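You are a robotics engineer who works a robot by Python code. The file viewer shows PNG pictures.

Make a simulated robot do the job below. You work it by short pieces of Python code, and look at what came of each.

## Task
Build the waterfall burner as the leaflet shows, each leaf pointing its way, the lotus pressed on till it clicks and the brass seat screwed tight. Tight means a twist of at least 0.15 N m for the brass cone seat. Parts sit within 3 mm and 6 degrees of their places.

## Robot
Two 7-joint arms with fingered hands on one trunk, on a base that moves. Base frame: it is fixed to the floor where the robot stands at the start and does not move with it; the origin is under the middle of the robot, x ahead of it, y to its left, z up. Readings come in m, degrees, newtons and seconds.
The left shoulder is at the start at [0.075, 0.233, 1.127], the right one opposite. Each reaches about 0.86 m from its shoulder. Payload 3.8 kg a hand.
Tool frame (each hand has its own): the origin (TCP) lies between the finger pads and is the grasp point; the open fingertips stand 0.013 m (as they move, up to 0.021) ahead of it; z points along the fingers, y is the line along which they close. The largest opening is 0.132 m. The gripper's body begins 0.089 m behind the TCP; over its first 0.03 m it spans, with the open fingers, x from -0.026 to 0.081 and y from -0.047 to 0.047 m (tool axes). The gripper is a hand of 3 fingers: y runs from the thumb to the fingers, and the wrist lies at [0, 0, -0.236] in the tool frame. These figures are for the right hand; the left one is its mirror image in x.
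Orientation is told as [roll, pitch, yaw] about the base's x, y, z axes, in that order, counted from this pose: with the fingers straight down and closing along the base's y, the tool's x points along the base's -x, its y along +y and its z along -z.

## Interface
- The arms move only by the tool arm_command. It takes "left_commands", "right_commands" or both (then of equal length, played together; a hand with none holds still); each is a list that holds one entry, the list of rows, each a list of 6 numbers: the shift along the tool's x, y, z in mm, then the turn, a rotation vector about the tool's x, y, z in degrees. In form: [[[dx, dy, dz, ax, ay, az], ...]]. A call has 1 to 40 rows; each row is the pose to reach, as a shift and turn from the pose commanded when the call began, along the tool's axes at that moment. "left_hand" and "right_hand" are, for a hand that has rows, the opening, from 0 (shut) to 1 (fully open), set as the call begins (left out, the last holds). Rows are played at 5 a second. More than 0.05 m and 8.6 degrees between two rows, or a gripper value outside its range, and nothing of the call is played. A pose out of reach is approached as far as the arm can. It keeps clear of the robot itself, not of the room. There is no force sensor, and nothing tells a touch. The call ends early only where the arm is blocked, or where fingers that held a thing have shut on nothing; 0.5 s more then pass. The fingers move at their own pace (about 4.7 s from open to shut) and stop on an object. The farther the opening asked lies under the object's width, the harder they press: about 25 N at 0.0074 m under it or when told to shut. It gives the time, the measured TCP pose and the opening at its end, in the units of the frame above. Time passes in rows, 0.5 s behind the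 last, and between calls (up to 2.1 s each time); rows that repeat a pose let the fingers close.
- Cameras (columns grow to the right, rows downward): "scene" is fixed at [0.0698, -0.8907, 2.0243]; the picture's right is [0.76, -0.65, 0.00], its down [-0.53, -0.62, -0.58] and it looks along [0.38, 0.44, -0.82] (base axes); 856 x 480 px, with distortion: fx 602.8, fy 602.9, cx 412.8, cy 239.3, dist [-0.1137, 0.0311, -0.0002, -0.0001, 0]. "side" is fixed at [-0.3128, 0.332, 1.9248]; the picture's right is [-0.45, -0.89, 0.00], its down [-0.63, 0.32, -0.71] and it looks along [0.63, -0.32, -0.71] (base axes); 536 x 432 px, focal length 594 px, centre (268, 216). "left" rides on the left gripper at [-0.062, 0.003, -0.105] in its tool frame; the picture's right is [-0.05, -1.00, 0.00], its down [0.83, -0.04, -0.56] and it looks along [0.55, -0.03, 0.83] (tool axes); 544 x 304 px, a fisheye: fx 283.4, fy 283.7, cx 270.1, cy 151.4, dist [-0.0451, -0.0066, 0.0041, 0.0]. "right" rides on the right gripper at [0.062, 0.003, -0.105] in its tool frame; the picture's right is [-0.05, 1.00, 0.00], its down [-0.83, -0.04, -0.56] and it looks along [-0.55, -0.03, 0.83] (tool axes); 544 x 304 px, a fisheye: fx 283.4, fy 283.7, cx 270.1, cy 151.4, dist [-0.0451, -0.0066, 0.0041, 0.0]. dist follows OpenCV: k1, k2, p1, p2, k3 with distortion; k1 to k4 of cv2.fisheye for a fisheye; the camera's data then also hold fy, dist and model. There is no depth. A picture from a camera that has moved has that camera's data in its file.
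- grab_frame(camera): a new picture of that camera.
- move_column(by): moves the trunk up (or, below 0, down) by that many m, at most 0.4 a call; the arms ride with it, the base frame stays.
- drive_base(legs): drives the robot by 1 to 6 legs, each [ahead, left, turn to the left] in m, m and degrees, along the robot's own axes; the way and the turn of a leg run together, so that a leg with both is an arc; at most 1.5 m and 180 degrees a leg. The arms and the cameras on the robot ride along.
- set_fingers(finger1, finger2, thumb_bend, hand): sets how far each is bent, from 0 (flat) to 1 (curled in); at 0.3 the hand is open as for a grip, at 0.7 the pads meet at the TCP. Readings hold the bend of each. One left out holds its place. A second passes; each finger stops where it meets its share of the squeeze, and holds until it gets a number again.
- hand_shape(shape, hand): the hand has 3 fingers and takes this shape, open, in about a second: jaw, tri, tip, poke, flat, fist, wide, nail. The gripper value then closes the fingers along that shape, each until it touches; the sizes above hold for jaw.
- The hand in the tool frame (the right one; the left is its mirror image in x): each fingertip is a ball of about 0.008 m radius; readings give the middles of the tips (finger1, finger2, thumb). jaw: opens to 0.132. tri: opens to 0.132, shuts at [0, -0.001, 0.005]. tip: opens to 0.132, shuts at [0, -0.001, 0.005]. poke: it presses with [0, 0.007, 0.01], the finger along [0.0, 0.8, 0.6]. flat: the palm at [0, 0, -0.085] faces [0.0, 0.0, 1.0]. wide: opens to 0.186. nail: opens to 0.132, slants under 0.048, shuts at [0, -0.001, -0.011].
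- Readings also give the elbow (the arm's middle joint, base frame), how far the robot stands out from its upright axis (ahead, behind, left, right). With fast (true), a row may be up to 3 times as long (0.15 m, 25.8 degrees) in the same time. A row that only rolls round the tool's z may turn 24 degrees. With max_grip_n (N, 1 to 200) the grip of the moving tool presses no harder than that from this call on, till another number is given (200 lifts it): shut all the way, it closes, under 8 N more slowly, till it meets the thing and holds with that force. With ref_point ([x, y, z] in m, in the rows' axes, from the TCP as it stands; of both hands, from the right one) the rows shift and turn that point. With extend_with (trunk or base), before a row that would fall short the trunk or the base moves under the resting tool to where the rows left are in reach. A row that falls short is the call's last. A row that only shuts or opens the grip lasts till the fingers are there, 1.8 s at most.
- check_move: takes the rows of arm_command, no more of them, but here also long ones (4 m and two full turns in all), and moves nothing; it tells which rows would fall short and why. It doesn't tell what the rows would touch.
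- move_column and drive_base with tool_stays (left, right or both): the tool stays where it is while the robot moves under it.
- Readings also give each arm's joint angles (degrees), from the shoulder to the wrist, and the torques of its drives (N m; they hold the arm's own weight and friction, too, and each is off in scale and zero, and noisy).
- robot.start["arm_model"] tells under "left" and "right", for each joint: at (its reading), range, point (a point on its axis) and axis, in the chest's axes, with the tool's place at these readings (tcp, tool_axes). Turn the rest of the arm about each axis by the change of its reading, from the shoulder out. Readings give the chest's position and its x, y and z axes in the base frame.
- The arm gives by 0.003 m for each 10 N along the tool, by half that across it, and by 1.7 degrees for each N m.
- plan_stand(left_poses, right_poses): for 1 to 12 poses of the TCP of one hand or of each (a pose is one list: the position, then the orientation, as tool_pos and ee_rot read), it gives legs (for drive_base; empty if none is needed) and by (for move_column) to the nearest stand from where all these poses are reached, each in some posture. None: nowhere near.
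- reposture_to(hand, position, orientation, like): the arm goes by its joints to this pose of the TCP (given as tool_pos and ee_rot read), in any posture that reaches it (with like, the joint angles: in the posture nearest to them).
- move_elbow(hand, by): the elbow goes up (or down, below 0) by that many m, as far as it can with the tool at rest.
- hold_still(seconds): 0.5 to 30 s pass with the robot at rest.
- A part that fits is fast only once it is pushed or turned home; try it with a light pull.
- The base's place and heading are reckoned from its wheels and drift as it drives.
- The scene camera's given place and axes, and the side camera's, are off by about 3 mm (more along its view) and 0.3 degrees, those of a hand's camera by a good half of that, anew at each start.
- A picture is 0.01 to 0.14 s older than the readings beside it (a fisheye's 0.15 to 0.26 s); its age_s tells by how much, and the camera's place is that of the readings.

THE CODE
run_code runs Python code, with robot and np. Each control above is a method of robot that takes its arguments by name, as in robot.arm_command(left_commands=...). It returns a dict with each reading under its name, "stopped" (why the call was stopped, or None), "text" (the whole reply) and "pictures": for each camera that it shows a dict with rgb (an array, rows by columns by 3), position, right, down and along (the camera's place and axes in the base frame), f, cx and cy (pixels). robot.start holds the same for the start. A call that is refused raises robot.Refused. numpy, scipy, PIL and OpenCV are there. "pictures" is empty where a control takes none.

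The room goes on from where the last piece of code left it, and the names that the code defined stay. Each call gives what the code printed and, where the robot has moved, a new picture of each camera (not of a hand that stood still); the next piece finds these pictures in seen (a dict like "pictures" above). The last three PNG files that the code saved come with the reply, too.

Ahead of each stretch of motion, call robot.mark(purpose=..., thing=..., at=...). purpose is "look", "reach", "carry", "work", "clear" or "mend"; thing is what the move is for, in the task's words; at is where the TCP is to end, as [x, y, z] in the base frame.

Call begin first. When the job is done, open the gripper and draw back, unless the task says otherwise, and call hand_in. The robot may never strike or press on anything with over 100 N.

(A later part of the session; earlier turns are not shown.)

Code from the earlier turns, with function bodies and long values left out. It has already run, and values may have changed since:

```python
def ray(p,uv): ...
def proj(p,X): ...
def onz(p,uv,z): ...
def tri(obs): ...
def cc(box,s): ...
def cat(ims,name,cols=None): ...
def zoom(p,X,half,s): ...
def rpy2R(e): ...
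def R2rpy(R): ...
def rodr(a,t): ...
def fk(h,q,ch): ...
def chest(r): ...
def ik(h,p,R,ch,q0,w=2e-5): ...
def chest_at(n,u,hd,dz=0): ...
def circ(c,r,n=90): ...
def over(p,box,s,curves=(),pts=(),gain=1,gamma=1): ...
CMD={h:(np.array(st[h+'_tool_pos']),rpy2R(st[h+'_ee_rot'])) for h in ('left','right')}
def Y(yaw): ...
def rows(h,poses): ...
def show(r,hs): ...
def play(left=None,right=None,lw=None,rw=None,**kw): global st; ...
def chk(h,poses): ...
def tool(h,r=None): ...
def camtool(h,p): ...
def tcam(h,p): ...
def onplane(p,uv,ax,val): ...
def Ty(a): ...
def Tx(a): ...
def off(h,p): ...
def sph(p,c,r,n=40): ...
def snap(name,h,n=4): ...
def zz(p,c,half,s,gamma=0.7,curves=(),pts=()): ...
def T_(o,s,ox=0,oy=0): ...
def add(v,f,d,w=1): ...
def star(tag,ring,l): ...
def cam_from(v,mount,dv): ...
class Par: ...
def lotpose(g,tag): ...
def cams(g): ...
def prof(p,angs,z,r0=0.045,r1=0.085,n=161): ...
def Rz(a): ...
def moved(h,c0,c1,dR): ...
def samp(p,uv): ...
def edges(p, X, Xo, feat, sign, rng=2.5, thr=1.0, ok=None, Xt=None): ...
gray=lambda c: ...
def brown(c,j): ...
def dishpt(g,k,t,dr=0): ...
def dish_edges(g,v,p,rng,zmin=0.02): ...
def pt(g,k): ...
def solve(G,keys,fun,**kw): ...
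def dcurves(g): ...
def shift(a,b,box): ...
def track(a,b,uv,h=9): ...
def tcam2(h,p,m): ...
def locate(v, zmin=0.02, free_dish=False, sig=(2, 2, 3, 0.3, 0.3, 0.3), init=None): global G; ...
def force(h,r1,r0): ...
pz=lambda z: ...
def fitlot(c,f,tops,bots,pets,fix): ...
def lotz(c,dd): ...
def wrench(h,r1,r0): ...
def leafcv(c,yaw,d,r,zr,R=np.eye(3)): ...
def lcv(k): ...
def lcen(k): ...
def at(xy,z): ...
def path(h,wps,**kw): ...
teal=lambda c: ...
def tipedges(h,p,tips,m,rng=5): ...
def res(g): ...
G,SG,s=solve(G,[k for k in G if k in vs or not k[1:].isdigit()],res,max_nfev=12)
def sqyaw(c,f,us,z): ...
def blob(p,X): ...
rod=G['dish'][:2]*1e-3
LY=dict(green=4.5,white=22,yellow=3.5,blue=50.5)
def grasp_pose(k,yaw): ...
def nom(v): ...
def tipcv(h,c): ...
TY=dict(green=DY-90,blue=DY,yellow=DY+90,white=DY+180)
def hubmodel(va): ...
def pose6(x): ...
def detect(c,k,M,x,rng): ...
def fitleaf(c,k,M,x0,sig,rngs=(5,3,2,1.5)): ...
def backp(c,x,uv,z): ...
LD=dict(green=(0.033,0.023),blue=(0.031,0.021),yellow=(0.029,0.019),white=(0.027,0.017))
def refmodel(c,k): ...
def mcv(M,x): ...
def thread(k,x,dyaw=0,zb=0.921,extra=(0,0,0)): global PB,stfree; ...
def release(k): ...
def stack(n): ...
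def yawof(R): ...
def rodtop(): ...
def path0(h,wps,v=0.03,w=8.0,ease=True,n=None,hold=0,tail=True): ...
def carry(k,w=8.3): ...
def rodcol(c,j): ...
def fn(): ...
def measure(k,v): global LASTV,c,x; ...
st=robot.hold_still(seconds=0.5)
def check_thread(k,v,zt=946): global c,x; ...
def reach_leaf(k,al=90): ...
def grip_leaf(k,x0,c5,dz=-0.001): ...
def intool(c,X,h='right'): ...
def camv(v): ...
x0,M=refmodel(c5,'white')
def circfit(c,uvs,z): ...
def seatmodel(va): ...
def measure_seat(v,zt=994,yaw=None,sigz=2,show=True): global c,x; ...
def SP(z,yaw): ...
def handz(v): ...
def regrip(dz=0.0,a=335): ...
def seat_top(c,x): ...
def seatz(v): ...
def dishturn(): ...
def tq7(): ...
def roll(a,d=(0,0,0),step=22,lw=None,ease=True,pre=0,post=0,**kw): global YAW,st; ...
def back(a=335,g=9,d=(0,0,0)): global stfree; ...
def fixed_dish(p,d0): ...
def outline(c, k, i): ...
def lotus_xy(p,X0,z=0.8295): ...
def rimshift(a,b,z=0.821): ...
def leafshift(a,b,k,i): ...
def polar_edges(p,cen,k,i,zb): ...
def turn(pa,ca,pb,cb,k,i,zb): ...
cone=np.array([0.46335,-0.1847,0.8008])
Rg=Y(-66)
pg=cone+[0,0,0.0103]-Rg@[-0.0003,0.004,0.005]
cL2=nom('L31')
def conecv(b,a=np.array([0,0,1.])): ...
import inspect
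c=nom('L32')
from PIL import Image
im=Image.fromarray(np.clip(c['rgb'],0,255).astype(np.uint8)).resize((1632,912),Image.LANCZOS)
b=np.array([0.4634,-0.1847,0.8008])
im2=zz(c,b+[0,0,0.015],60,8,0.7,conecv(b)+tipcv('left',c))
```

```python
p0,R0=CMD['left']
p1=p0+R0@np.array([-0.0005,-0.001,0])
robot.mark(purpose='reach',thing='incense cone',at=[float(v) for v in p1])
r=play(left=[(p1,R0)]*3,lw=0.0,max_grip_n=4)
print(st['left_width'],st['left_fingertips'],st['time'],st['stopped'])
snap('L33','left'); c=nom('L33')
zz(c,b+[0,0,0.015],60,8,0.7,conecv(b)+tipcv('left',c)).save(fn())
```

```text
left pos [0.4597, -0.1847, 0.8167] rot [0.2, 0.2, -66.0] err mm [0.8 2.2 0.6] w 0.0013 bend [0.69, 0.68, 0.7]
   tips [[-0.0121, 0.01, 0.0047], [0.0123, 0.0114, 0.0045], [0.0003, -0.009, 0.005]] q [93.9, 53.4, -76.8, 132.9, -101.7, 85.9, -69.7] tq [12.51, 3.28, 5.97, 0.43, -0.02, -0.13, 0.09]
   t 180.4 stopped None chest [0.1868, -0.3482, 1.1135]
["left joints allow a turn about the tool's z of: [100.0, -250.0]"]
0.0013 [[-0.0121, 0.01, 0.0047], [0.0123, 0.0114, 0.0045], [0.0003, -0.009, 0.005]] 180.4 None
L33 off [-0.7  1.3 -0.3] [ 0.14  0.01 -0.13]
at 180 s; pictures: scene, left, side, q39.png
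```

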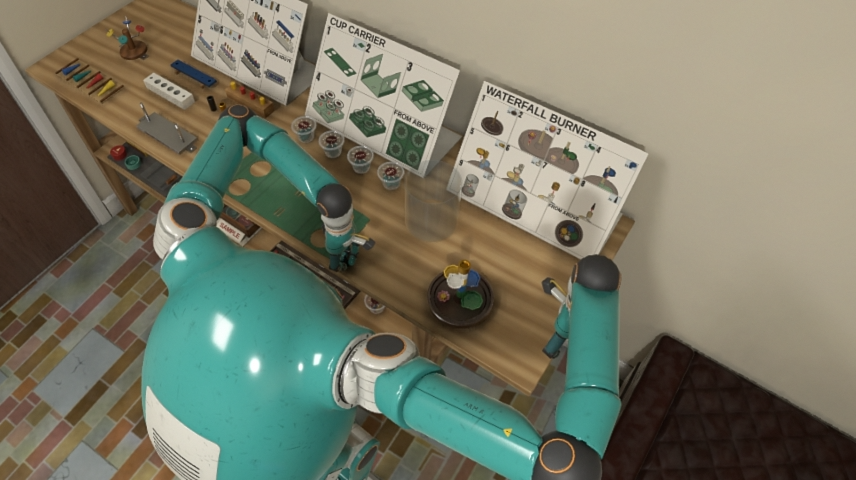

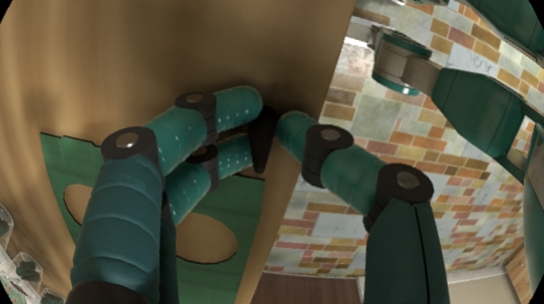

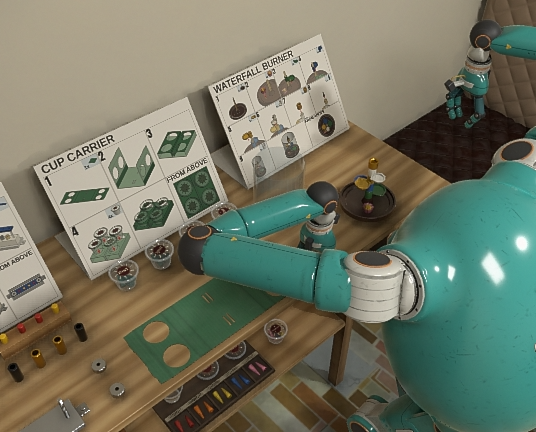

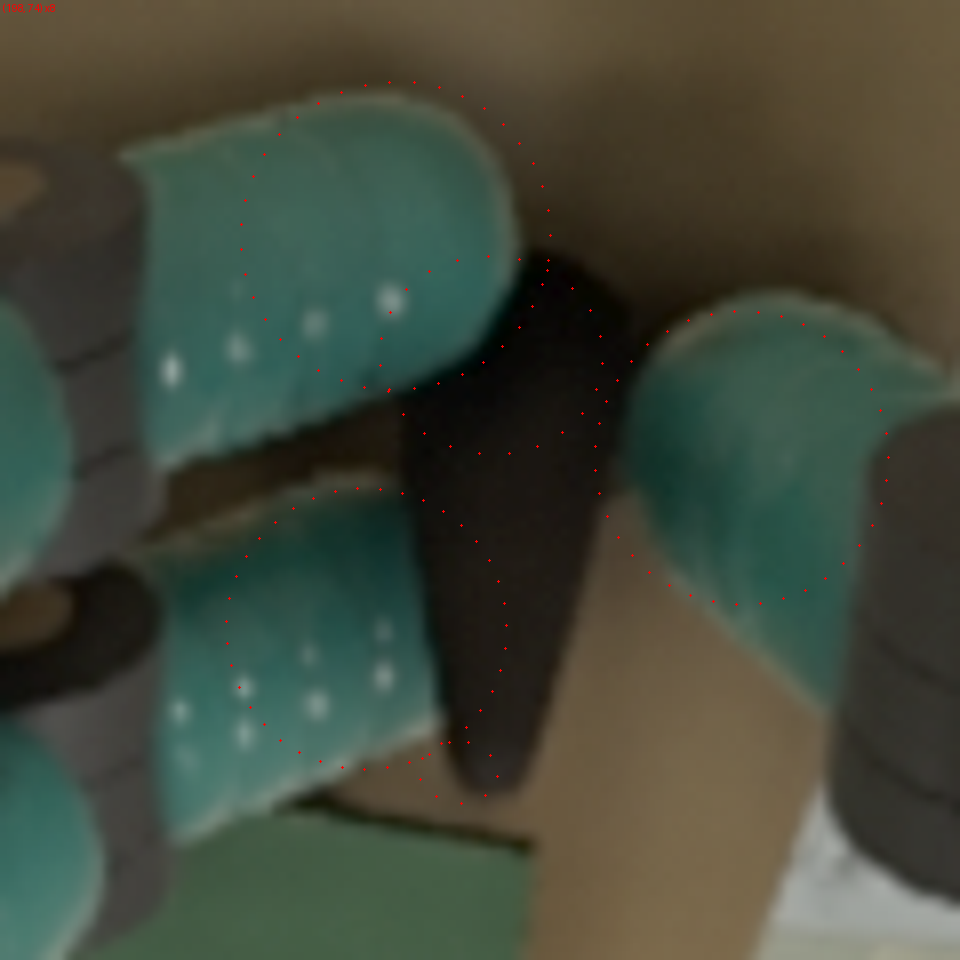

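```python
r=robot.hold_still(seconds=0.5); st=r
print(st['left_width'],st['left_fingertips'],st['left_bend'],st['left_tool_pos'],st['time'])
snap('L34','left'); c=nom('L34')
zz(c,b+[0,0,0.015],60,8,0.55,conecv(b)+tipcv('left',c)).save(fn())
```

```text
0.0 [[-0.0117, 0.0079, 0.0046], [0.0122, 0.0111, 0.0062], [-0.0001, -0.0075, 0.0037]] [0.7, 0.68, 0.7] [0.4597, -0.1846, 0.8168] 180.9
L34 off [-0.7  1.3 -0.2] [ 0.15  0.   -0.13]
at 181 s; pictures: scene, side, q40.png
```

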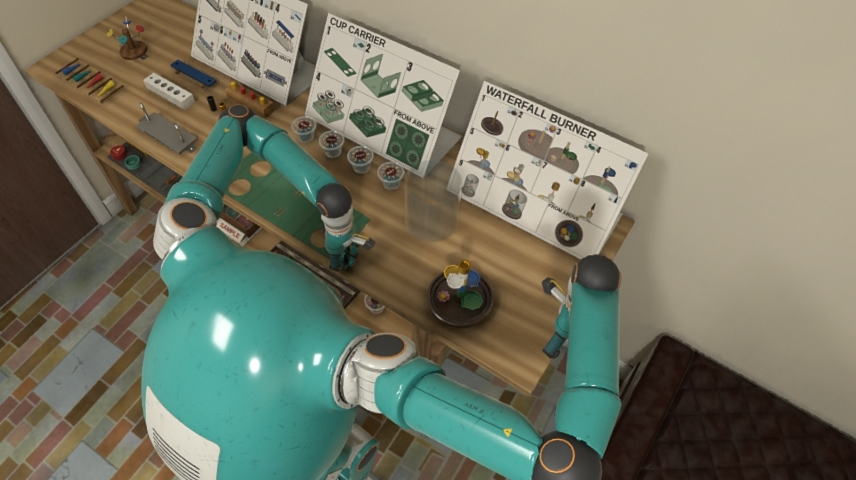

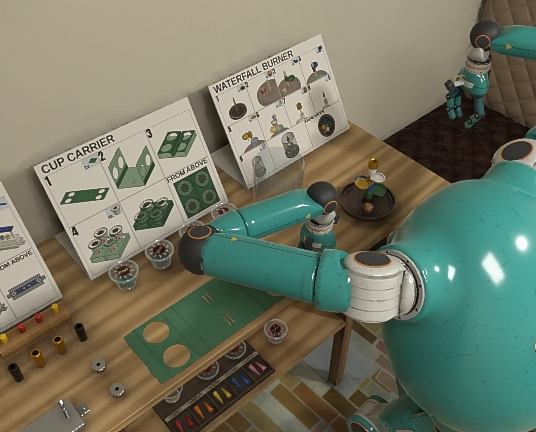

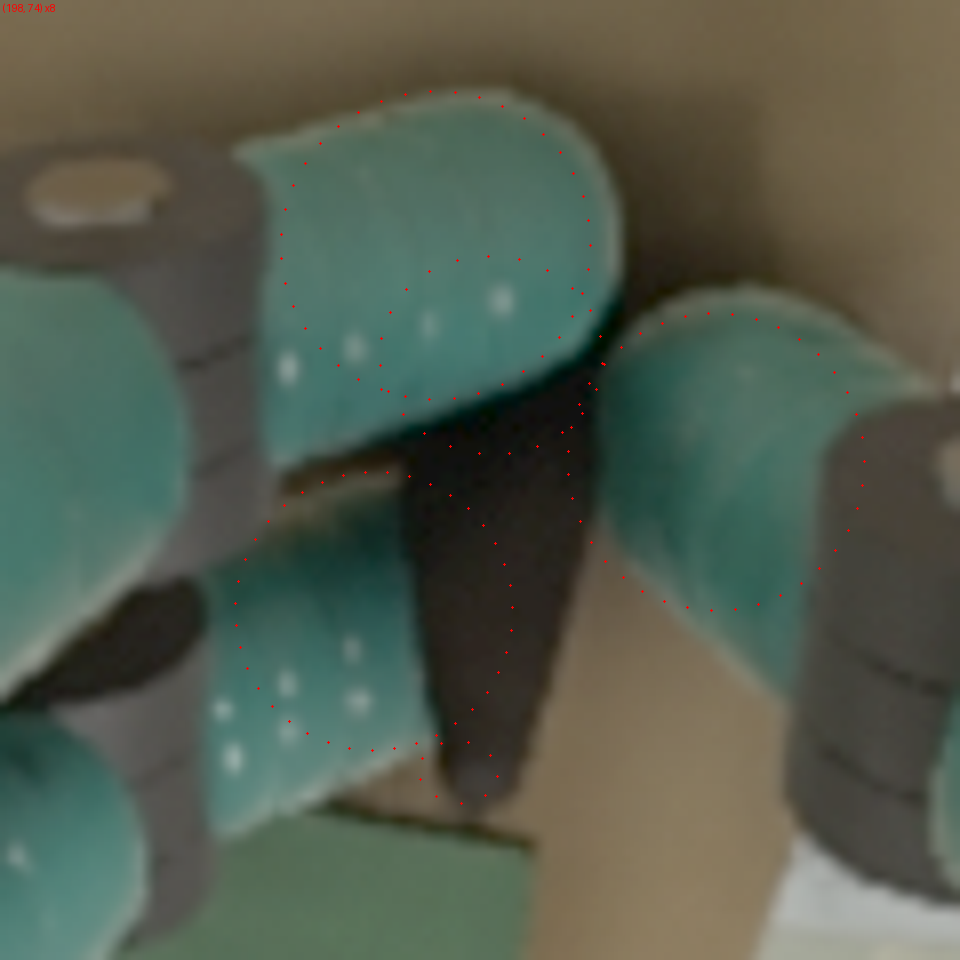

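```python
p0,R0=CMD['left']
p1=p0+[0,0,0.03]
robot.mark(purpose='carry',thing='incense cone',at=[0.603,-0.4335,0.968])
poses=[(p0+np.array([0,0,dz]),R0) for dz in (0.003,0.009,0.018,0.03)]
r=play(left=poses)
snap('L35','left'); c=nom('L35')
b2=b+[0,0,0.03]
zz(c,b2+[0,0,0.015],60,8,0.55,conecv(b2)+tipcv('left',c)).save(fn())
```

```text
left pos [0.458, -0.1845, 0.846] rot [0.2, 0.1, -66.0] err mm [-0.9  2.4 -0.1] w 0.0 bend [0.7, 0.69, 0.7]
   tips [[-0.0117, 0.0079, 0.0046], [0.0113, 0.01, 0.0048], [-0.0003, -0.0067, 0.0044]] q [96.8, 54.5, -73.7, 134.2, -96.5, 87.7, -69.3] tq [12.63, 3.03, 5.83, -0.18, 0.0, -0.05, 0.1]
   t 182.1 stopped None chest [0.1867, -0.3482, 1.1135]
["left joints allow a turn about the tool's z of: [100.0, -240.0]"]
L35 off [-1.9  0.6 -0. ] [ 0.11 -0.03  0.01]
at 182 s; pictures: scene, left, side, q41.png
```

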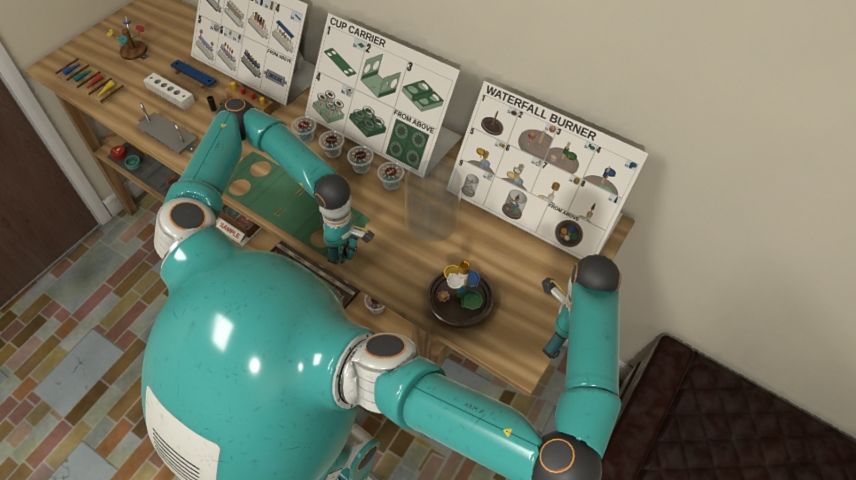

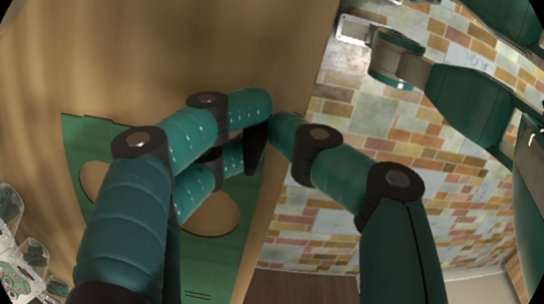

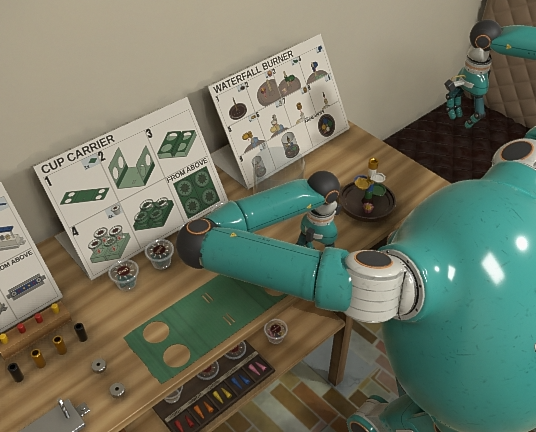

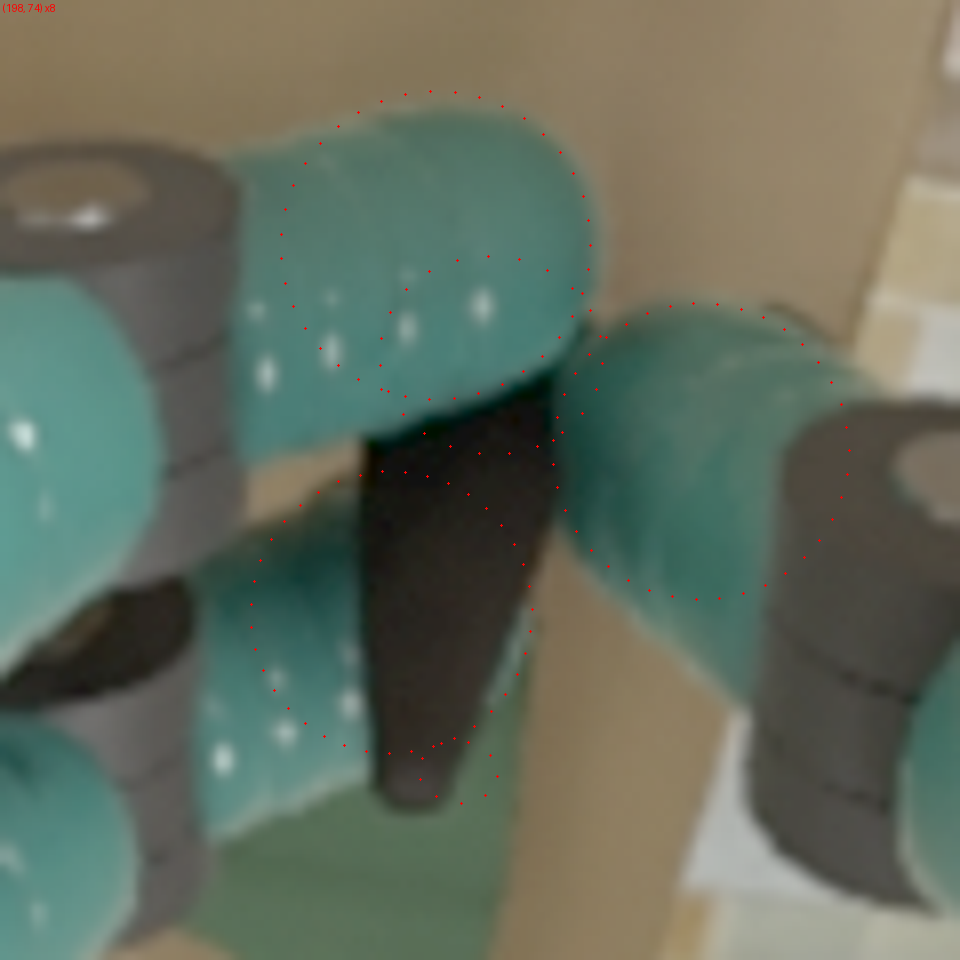

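```python
r=robot.hold_still(seconds=1.0); st=r
print(st['left_width'],st['left_fingertips'],st['left_bend'],st['left_tool_pos'],st['time'])
snap('L36','left'); c=nom('L36')
cat([zz(nom(v),bb+[0,0,0.015],60,6,0.55) for v,bb in (('L34',b),('L35',b2),('L36',b2))],fn(),3)
```

```text
0.0 [[-0.0117, 0.0079, 0.0046], [0.0113, 0.01, 0.0048], [-0.0003, -0.0067, 0.0044]] [0.7, 0.69, 0.7] [0.4582, -0.1845, 0.8457] 183.1
L36 off [-1.6  0.6 -0.3] [0.14 0.   0.02]
at 183 s; pictures: scene, side
```

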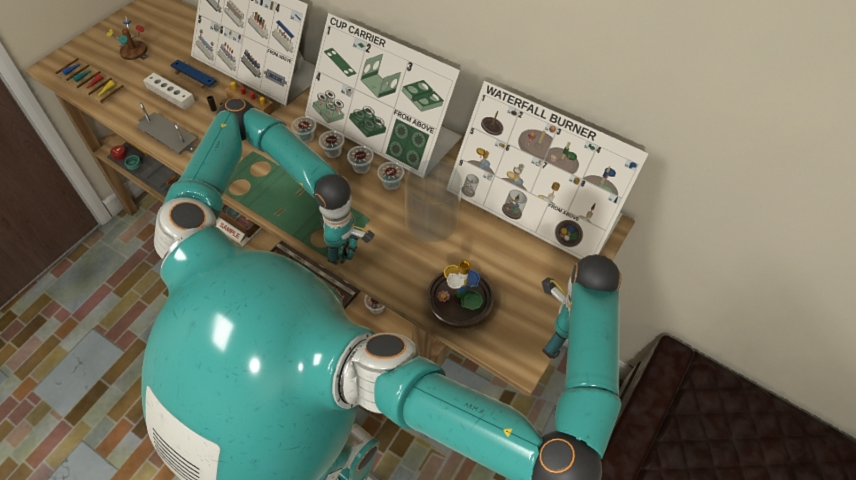

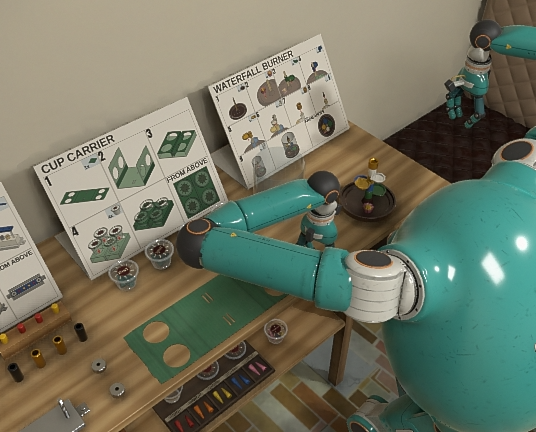

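```python
ims=[zz(nom(v),bb+[0,0,0.015],50,6,0.55) for v,bb in (('L34',b),('L35',b2),('L36',b2))]
W=sum(i.width for i in ims); o=Image.new('RGB',(W,ims[0].height)); x=0
for i in ims: o.paste(i,(x,0)); x+=i.width
o.save(fn())
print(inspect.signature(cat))
a=nom('L35')['rgb'].astype(float).mean(2); b_=nom('L36')['rgb'].astype(float).mean(2)
for row in (135,150,165):
    print(row, np.round(a[row,238:272]).astype(int)); print(row, np.round(b_[row,238:272]).astype(int))
print(np.round(a[165:182,250])); print(np.round(b_[165:182,250]))
```

```text
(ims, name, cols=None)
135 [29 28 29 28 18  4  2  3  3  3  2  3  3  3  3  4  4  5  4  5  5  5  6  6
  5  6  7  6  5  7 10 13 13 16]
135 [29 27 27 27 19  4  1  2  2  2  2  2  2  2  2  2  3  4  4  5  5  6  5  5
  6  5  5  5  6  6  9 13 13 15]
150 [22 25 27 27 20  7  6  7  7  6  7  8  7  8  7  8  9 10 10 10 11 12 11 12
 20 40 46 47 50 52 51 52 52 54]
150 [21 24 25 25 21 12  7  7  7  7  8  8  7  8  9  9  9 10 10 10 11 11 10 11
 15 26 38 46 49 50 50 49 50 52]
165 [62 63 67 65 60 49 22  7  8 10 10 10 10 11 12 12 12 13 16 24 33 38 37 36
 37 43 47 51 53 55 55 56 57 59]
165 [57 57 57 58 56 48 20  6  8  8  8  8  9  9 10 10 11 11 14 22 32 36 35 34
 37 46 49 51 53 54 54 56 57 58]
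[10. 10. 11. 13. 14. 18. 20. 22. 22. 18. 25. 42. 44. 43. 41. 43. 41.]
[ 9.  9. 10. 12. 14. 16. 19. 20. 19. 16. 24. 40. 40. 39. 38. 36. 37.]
at 183 s; pictures: q43.png
```

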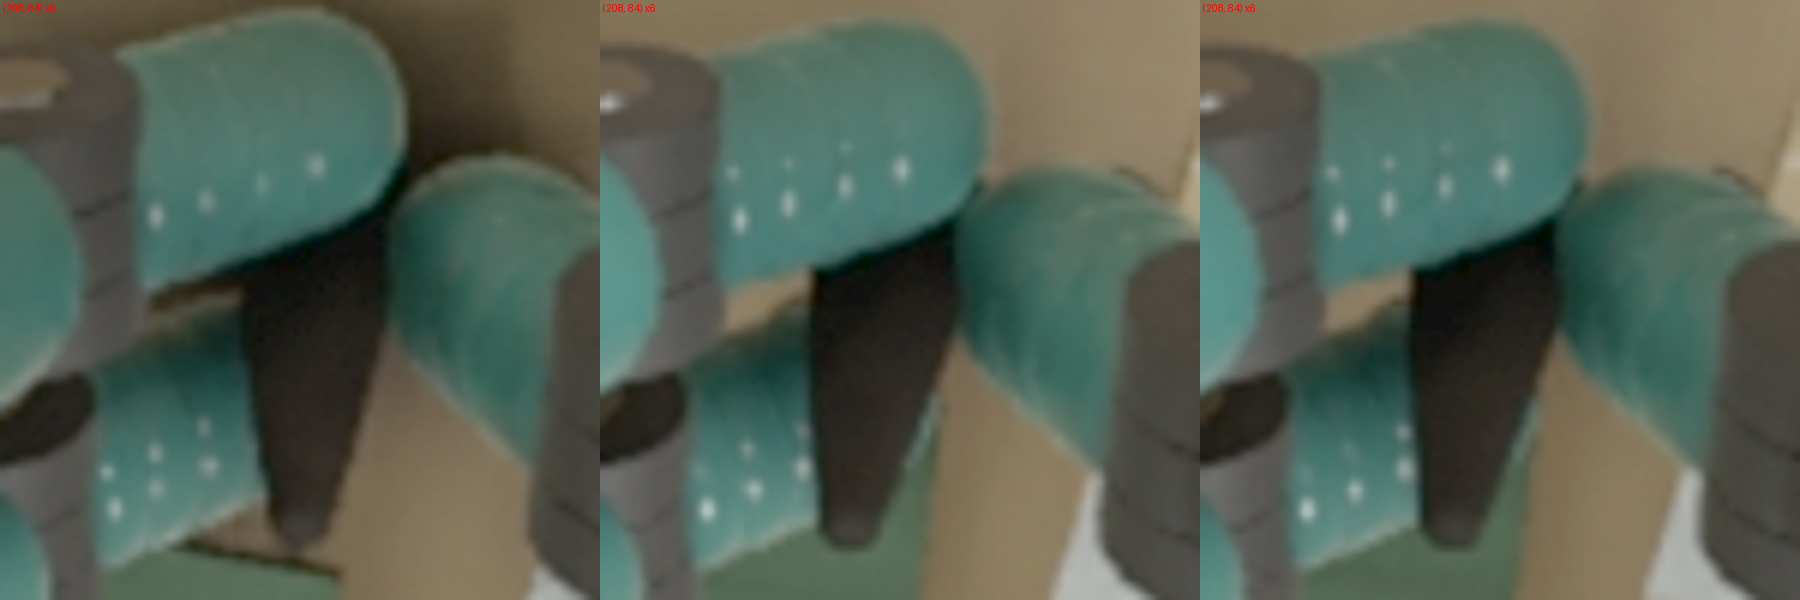

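```python
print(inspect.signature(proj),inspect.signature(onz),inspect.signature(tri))
def silh(v,rows,u0,u1):
    g=nom(v)['rgb'].astype(float)[:,:,1]; out=[]
    for row in rows:
        s=g[row,u0:u1]; k=np.argmin(np.convolve(s,np.ones(7)/7,'same')[4:-4])+4; lo=s[k-2:k+3].mean()
        i=k
        while i>0 and s[i]<lo+8: i-=1
        hi=s[max(i-3,0):i-0].max(); th=(lo+hi)/2; i=k
        while s[i]<th: i-=1
        ul=i+(s[i]-th)/(s[i]-s[i+1])
        j=k
        while j<len(s)-1 and s[j]<lo+10: j+=1
        hi=s[j:j+3].max(); th=(lo+hi)/2; j=k
        while s[j]<th: j+=1
        ur=j-(s[j]-th)/(s[j]-s[j-1])
        out.append((row,ul+u0,ur+u0))
    return np.array(out)
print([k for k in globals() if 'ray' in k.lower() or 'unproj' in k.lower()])
for v in ('L32','L36'):
    S_=silh(v,range(140,172,4),236,284); print(v); print(np.round(S_,1))
c=nom('L36'); print(intool(c,b2,'left'))
```

```text
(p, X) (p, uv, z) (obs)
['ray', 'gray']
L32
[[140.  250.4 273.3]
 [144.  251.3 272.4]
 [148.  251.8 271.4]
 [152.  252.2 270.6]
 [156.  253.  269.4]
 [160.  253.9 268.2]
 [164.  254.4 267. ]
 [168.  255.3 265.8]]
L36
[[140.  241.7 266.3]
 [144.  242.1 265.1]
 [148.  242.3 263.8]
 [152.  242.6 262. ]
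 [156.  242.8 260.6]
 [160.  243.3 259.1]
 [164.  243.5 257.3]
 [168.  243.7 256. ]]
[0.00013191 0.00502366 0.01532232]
at 183 s; pictures: none, as the robot has not moved
```

```python
def axis_tool(v,S_,x0):
    c=nom(v); o=intool(c,np.array(c['position']),'left'); out=[]
    for row,ul,ur in S_:
        P=[]
        for u in (ul,(ul+ur)/2,ur):
            d=ray(c,[u,row]); d=d[1] if isinstance(d,tuple) else d
            dt=intool(c,np.array(c['position'])+np.array(d).ravel(),'left')-o
            t=(x0-o[0])/dt[0]; P.append(o+t*dt)
        out.append([P[1][1]*1e3,P[1][2]*1e3,np.linalg.norm(P[0][1]-P[2][1])*500])
    return np.array(out)
for v,x0 in (('L32',-0.0008),('L36',0.0002)):
    A=axis_tool(v,silh(v,range(136,172,3),236,284),x0); print(v); print(np.round(A,2))
    k=np.polyfit(A[:,1],A[:,0],1); print('tilt',np.degrees(k[0]),'y at z=15',np.polyval(k,15),'y at 5',np.polyval(k,5),'r fit',np.polyfit(A[:,1],A[:,2],1))
```

```text
L32
[[  3.11  -2.39   4.91]
 [  3.18  -4.78   4.63]
 [  3.13  -7.07   4.39]
 [  3.08  -9.29   4.02]
 [  3.11 -11.43   3.77]
 [  3.16 -13.51   3.54]
 [  3.09 -15.52   3.19]
 [  3.11 -17.47   2.93]
 [  3.11 -19.36   2.56]
 [  3.12 -21.2    2.3 ]
 [  3.15 -22.99   2.08]
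 [  3.17 -24.72   1.64]]
tilt -0.028852731793383345 y at z=15 3.1111563095591115 y at 5 3.1161920612390053 r fit [0.1439593  5.36582016]
L36
[[  6.23  -0.94   5.19]
 [  6.33  -3.37   4.97]
 [  6.41  -5.7    4.75]
 [  6.43  -7.96   4.47]
 [  6.43 -10.14   4.18]
 [  6.58 -12.26   3.77]
 [  6.61 -14.3    3.57]
 [  6.71 -16.29   3.18]
 [  6.71 -18.21   2.89]
 [  6.82 -20.08   2.57]
 [  6.86 -21.89   2.34]
 [  6.94 -23.66   2.09]]
tilt -1.721140847301647 y at z=15 5.750681513530465 y at 5 6.051077260290253 r fit [0.14250033 5.50214054]
at 183 s; pictures: none, as the robot has not moved
```

```python
c=nom('L36'); pc,Rc=CMD['left']
def camat(p,R,c=c,pc=pc,Rc=Rc):
    d=dict(c); T=R@Rc.T
    d['position']=p+T@(np.array(c['position'])-pc)
    for k in ('right','down','along'): d[k]=T@np.array(c[k])
    return d
def pol(r,a,z): return np.array([rod[0]+r*np.cos(np.radians(a)),rod[1]+r*np.sin(np.radians(a)),z])
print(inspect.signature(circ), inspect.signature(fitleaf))
ims=[]
for yw in (-66,-110,-140,40):
    d=camat(at(rod,0.997),Y(yw))
    t=np.linspace(0,2*np.pi,60)
    def ring(cn,r): return np.c_[cn[0]+r*np.cos(t),cn[1]+r*np.sin(t),np.full_like(t,cn[2])]
    cv=[ring(at(rod,0.822),0.077),ring(at(rod,0.953),0.013),ring(pol(0.039,146,0.83),0.014),ring(pol(0.02,186,0.93),0.018),ring(pol(0.022,96,0.90),0.02)]
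    ims.append(over(d,(100,0,440,220),2,cv,gamma=0.7))
o=Image.new('RGB',(ims[0].width*2,ims[0].height*2))
for i,im in enumerate(ims): o.paste(im,((i%2)*im.width,(i//2)*im.height))
o.save(fn())
```

```text
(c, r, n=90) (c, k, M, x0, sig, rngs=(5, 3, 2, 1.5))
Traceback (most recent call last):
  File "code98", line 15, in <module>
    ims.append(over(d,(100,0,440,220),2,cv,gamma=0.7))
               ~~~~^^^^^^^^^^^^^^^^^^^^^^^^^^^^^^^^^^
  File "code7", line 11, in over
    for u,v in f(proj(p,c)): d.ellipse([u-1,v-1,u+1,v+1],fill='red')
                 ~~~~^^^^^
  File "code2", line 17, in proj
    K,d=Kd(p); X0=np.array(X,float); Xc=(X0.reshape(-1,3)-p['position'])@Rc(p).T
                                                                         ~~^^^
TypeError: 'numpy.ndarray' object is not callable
at 183 s; pictures: none, as the robot has not moved
```

```python
def Rc(p): return np.array([p['right'],p['down'],p['along']],float)
ims=[]
tt_=np.linspace(0,2*np.pi,60)
def ring(cn,r): return np.c_[cn[0]+r*np.cos(tt_),cn[1]+r*np.sin(tt_),np.full_like(tt_,cn[2])]
for yw in (-66,-110,-140,40):
    d_=camat(at(rod,0.997),Y(yw))
    cv_=[ring(at(rod,0.822),0.077),ring(at(rod,0.953),0.013),ring(pol(0.039,146,0.83),0.014),ring(pol(0.02,186,0.93),0.018),ring(pol(0.022,96,0.90),0.02)]
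    ims.append(over(d_,(100,0,440,220),2,cv_,gamma=0.7))
def grid(ims,cols):
    w=max(i.width for i in ims); h=max(i.height for i in ims); rows=(len(ims)+cols-1)//cols
    o=Image.new('RGB',(w*cols,h*rows))
    for i,im in enumerate(ims): o.paste(im,((i%cols)*w,(i//cols)*h))
    o.save(fn())
grid(ims,2)
print(proj(nom('L32'),np.array([0.4634,-0.1847,0.8008])))
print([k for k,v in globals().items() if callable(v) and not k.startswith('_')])
```

```text
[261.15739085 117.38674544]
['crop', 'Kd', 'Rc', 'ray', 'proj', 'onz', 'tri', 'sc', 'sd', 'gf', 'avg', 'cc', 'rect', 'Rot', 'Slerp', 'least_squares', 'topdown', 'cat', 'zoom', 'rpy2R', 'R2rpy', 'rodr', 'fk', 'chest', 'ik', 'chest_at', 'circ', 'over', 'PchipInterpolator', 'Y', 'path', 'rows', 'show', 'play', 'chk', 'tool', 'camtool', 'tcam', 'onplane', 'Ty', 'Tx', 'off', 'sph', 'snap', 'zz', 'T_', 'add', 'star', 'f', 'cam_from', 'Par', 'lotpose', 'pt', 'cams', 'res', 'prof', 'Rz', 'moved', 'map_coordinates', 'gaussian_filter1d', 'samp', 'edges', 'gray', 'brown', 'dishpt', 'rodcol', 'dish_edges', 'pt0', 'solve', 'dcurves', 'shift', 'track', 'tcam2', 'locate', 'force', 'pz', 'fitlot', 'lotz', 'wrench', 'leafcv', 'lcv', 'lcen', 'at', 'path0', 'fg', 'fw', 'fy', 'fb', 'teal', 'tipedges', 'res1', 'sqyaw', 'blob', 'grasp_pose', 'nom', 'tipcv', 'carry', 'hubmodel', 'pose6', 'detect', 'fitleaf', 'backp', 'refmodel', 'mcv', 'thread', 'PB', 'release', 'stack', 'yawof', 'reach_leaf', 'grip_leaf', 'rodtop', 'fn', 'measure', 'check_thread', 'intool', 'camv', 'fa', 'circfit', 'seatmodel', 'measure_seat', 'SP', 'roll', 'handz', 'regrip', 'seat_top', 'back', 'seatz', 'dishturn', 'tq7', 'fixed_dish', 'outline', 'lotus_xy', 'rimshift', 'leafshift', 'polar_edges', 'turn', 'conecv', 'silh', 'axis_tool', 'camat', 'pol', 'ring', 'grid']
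at 183 s; pictures: q44.png
```

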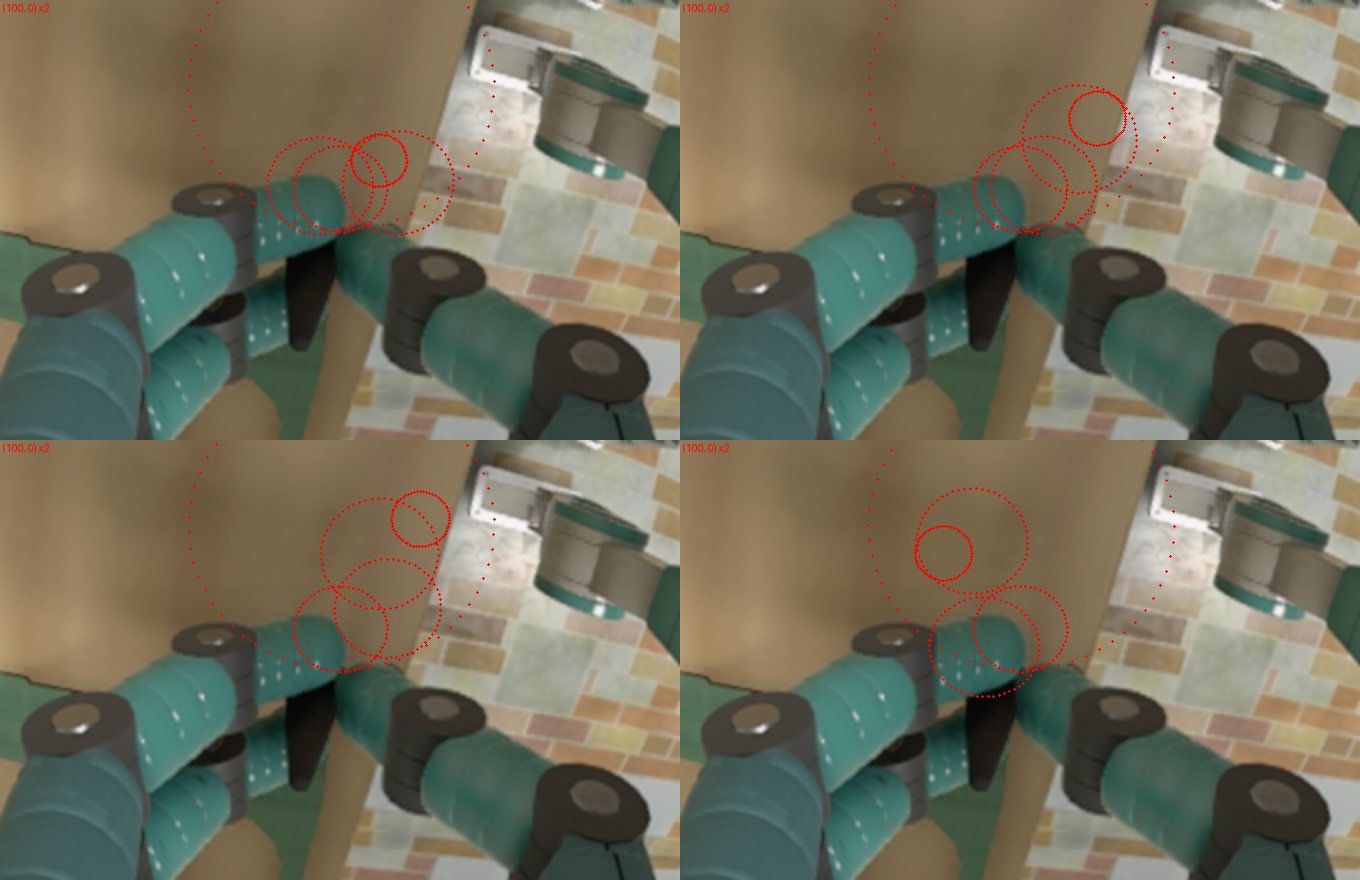

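```python
axc=np.array([0.6030,-0.4335]); Rk=Y(-135)
p0,R0=CMD['left']
ph=at(axc,0.992)-Rk@np.array([0.0002,0.0046,0])
wps=[(np.array([0.470,-0.205,0.915]),Y(-78)),(np.array([0.525,-0.300,0.995]),Y(-105)),(np.array([0.583,-0.402,1.008]),Y(-128)),(ph,Rk)]
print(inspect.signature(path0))
poses=path('left',wps,v=0.03,tail=2)
print(len(poses)); 
for p,R in poses: print(np.round(p,3),round(yawof(R),1))
print(chk('left',poses))
```

```text
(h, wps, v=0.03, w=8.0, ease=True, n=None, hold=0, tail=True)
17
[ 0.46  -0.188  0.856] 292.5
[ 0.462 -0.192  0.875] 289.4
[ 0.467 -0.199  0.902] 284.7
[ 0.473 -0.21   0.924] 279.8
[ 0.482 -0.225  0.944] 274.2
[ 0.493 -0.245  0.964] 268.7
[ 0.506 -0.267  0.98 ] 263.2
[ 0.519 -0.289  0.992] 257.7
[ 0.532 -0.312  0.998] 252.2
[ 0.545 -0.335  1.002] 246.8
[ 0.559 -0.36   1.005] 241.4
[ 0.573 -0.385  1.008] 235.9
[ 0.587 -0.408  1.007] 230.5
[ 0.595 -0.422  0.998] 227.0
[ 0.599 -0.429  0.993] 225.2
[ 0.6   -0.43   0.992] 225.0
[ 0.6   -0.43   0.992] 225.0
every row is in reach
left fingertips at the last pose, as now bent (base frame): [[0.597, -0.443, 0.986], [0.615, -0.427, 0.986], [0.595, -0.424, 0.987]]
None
at 183 s; pictures: scene, side
```

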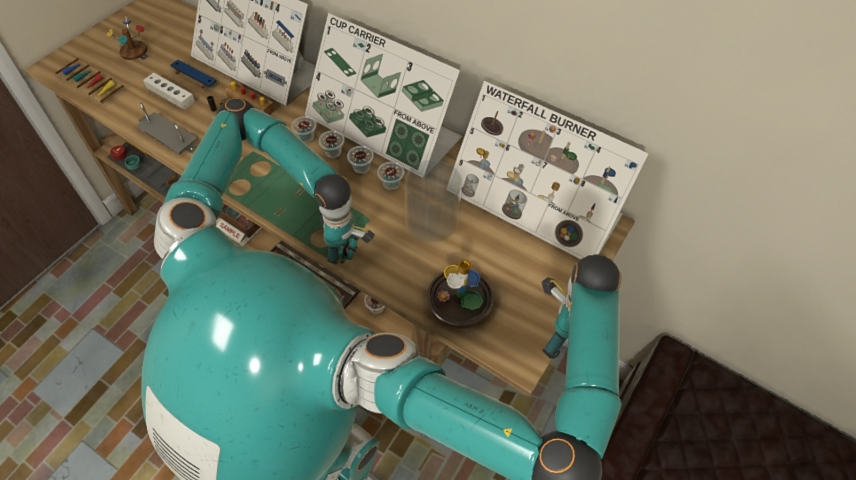

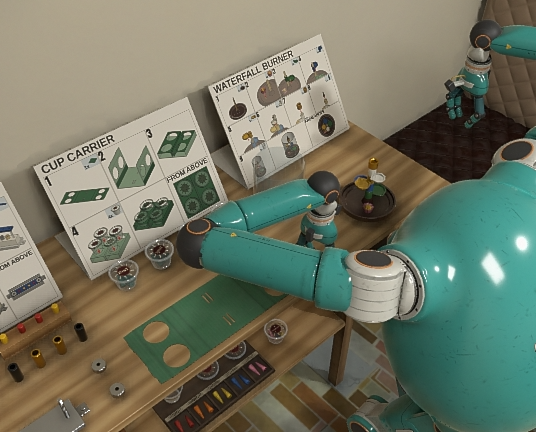

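```python
robot.mark(purpose='carry',thing='incense cone',at=[float(v) for v in ph])
r=play(left=poses)
st=robot.hold_still(seconds=0.5)
snap('L37','left'); c=nom('L37')
try:
    locate('L37',zmin=0.2,sig=(3,3,3,.1,.1,.4)); print(G['L37'])
except Exception as e: print('loc',e)
cv_=[ring(at(rod,0.953),0.013)]
over(camv('L37'),(150,0,400,200),5,dcurves(G)+cv_,gamma=0.6).save(fn())
```

```text
left pos [0.6003, -0.4302, 0.9901] rot [0.1, 0.2, -135.1] err mm [ 0.7  0.2 -1.9] w 0.0 bend [0.7, 0.69, 0.7]
   tips [[-0.0117, 0.0079, 0.0046], [0.0113, 0.01, 0.0048], [-0.0003, -0.0067, 0.0044]] q [124.3, 10.1, -66.3, 70.8, -84.2, 98.8, -150.7] tq [15.0, 5.48, 6.57, -0.84, -0.04, -0.22, 0.15]
   t 186.7 stopped None chest [0.1874, -0.3479, 1.1122]
["left joints allow a turn about the tool's z of: [20.0, -330.0]"]
L37 off [ 0.   0.3 -1.6] [-0.   -0.16  0.03]
L37 dev [-1.26 -1.96 -1.1  -0.27 -0.12 -0.04] sd [0.55 0.63 0.23 0.2  0.17 0.4 ] n 92 med 0.1
[-1.2629922  -1.95975663 -1.10353309 -0.26711729 -0.11856777 -0.04220919]
at 187 s; pictures: scene, left, side, q45.png
```

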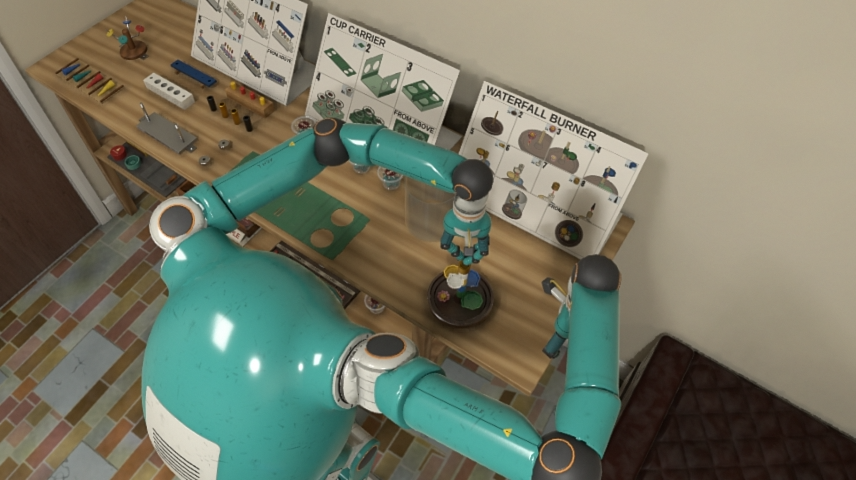

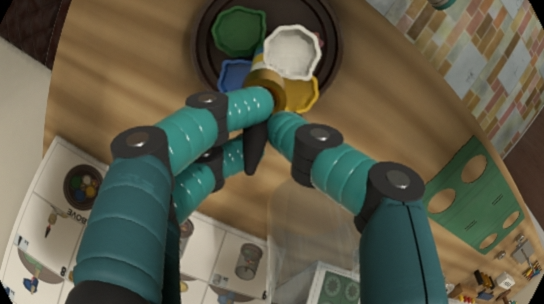

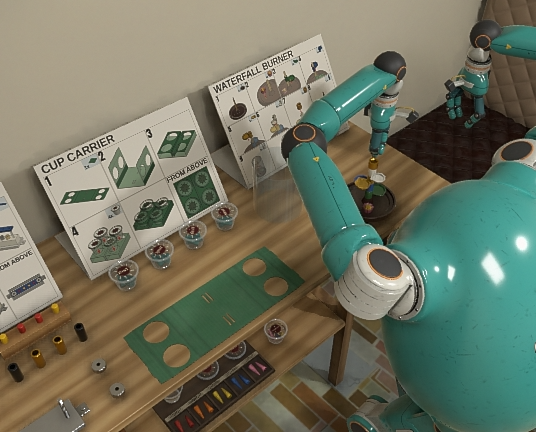

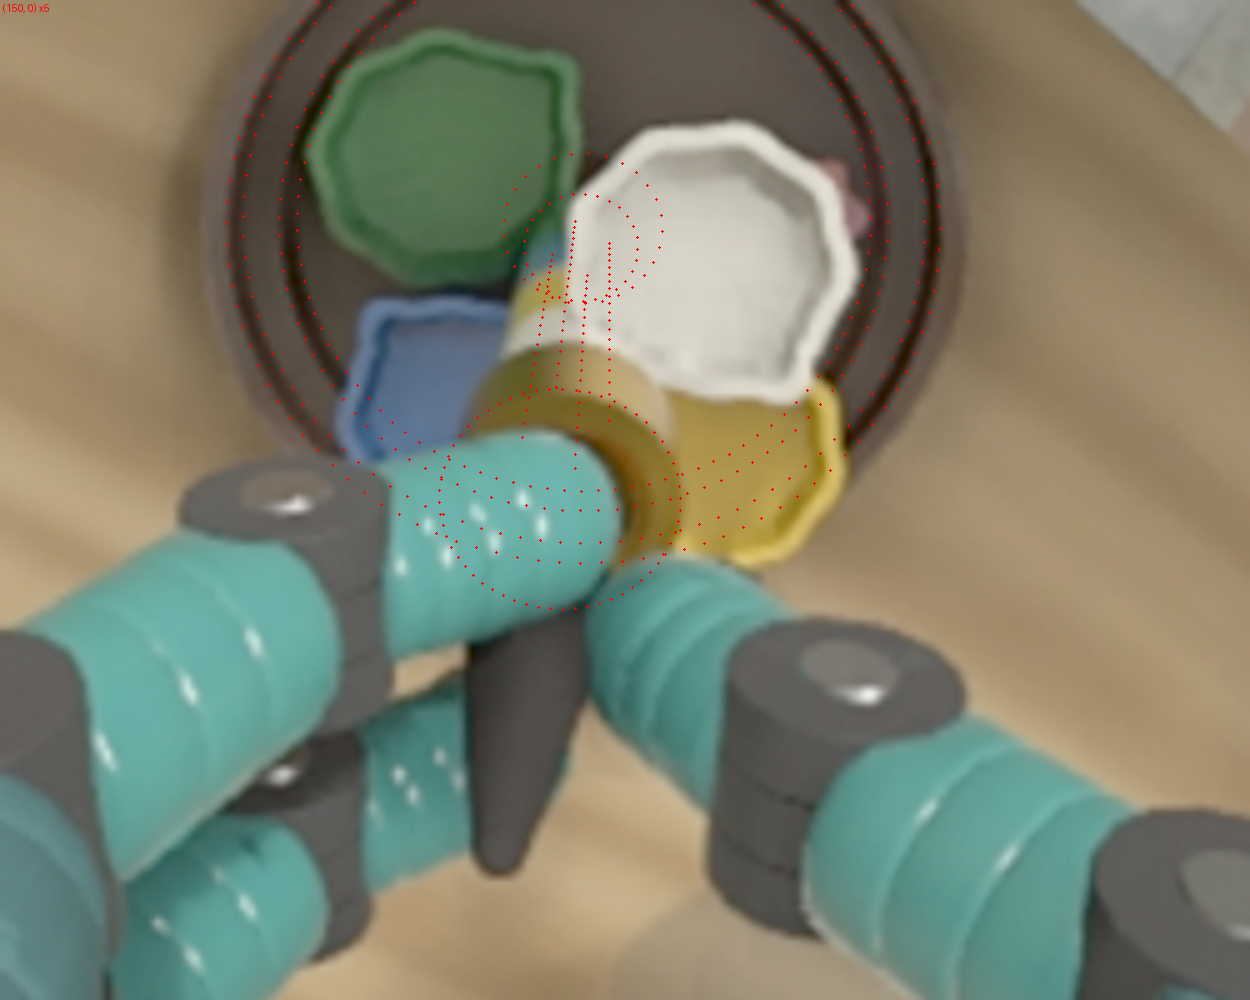

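```python
cv37=camv('L37')
print('seat top in tool',intool(cv37,at(rod,0.953),'left')*1e3)
A_=axis_tool('L37',silh('L37',range(136,172,3),236,284),0.0002); k_=np.polyfit(A_[:,1],A_[:,0],1); print('tilt',np.degrees(k_[0]),'y at z=15',np.polyval(k_,15),'y at 5',np.polyval(k_,5),'r fit',np.polyfit(A_[:,1],A_[:,2],1))
print(type(M), len(M))
xw,_=fitleaf(cv37,'white',M[-1:],np.r_[rod*1e3,930.4,0,0,186],np.array([1,1,.01,.01,.01,5])); print(xw)
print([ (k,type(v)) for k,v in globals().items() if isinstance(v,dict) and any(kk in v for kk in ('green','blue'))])
zz(cv37,at(rod,0.953),45,10,0.6,[ring(at(rod,0.953),0.013),ring(at(rod,0.953),0.0094)]).save(fn())
```

```text
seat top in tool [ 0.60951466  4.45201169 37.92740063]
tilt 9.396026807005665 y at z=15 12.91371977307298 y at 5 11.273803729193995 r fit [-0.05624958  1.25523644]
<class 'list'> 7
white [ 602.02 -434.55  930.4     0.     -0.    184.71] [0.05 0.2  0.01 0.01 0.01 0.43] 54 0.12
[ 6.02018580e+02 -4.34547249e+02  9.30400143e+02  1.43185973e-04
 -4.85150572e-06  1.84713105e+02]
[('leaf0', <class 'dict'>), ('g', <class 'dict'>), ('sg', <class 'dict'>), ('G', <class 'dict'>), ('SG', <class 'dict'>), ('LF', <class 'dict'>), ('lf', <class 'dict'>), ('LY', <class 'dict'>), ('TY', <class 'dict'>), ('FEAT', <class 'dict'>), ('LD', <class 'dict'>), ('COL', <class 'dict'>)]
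at 187 s; pictures: q46.png
```

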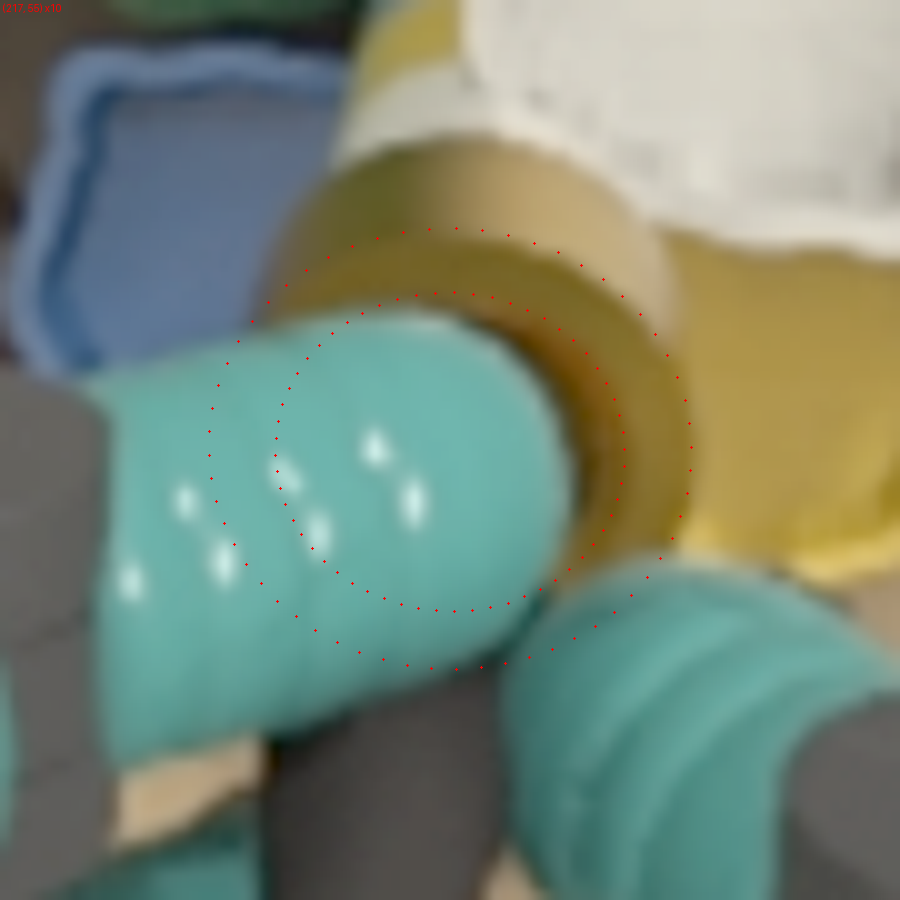

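```python
print({k:(v if not isinstance(v,dict) else list(v.keys())) for k,v in LD.items()})
print(TY,LY)
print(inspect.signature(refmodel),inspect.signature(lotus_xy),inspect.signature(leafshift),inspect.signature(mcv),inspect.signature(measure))
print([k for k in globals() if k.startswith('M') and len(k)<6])
```

```text
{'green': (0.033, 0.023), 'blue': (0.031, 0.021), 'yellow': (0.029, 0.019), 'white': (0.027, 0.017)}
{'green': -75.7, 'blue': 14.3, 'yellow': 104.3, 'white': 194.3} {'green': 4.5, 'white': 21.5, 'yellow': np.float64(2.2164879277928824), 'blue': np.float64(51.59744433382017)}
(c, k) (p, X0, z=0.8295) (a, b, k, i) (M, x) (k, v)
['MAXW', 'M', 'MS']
at 187 s; pictures: none, as the robot has not moved
```

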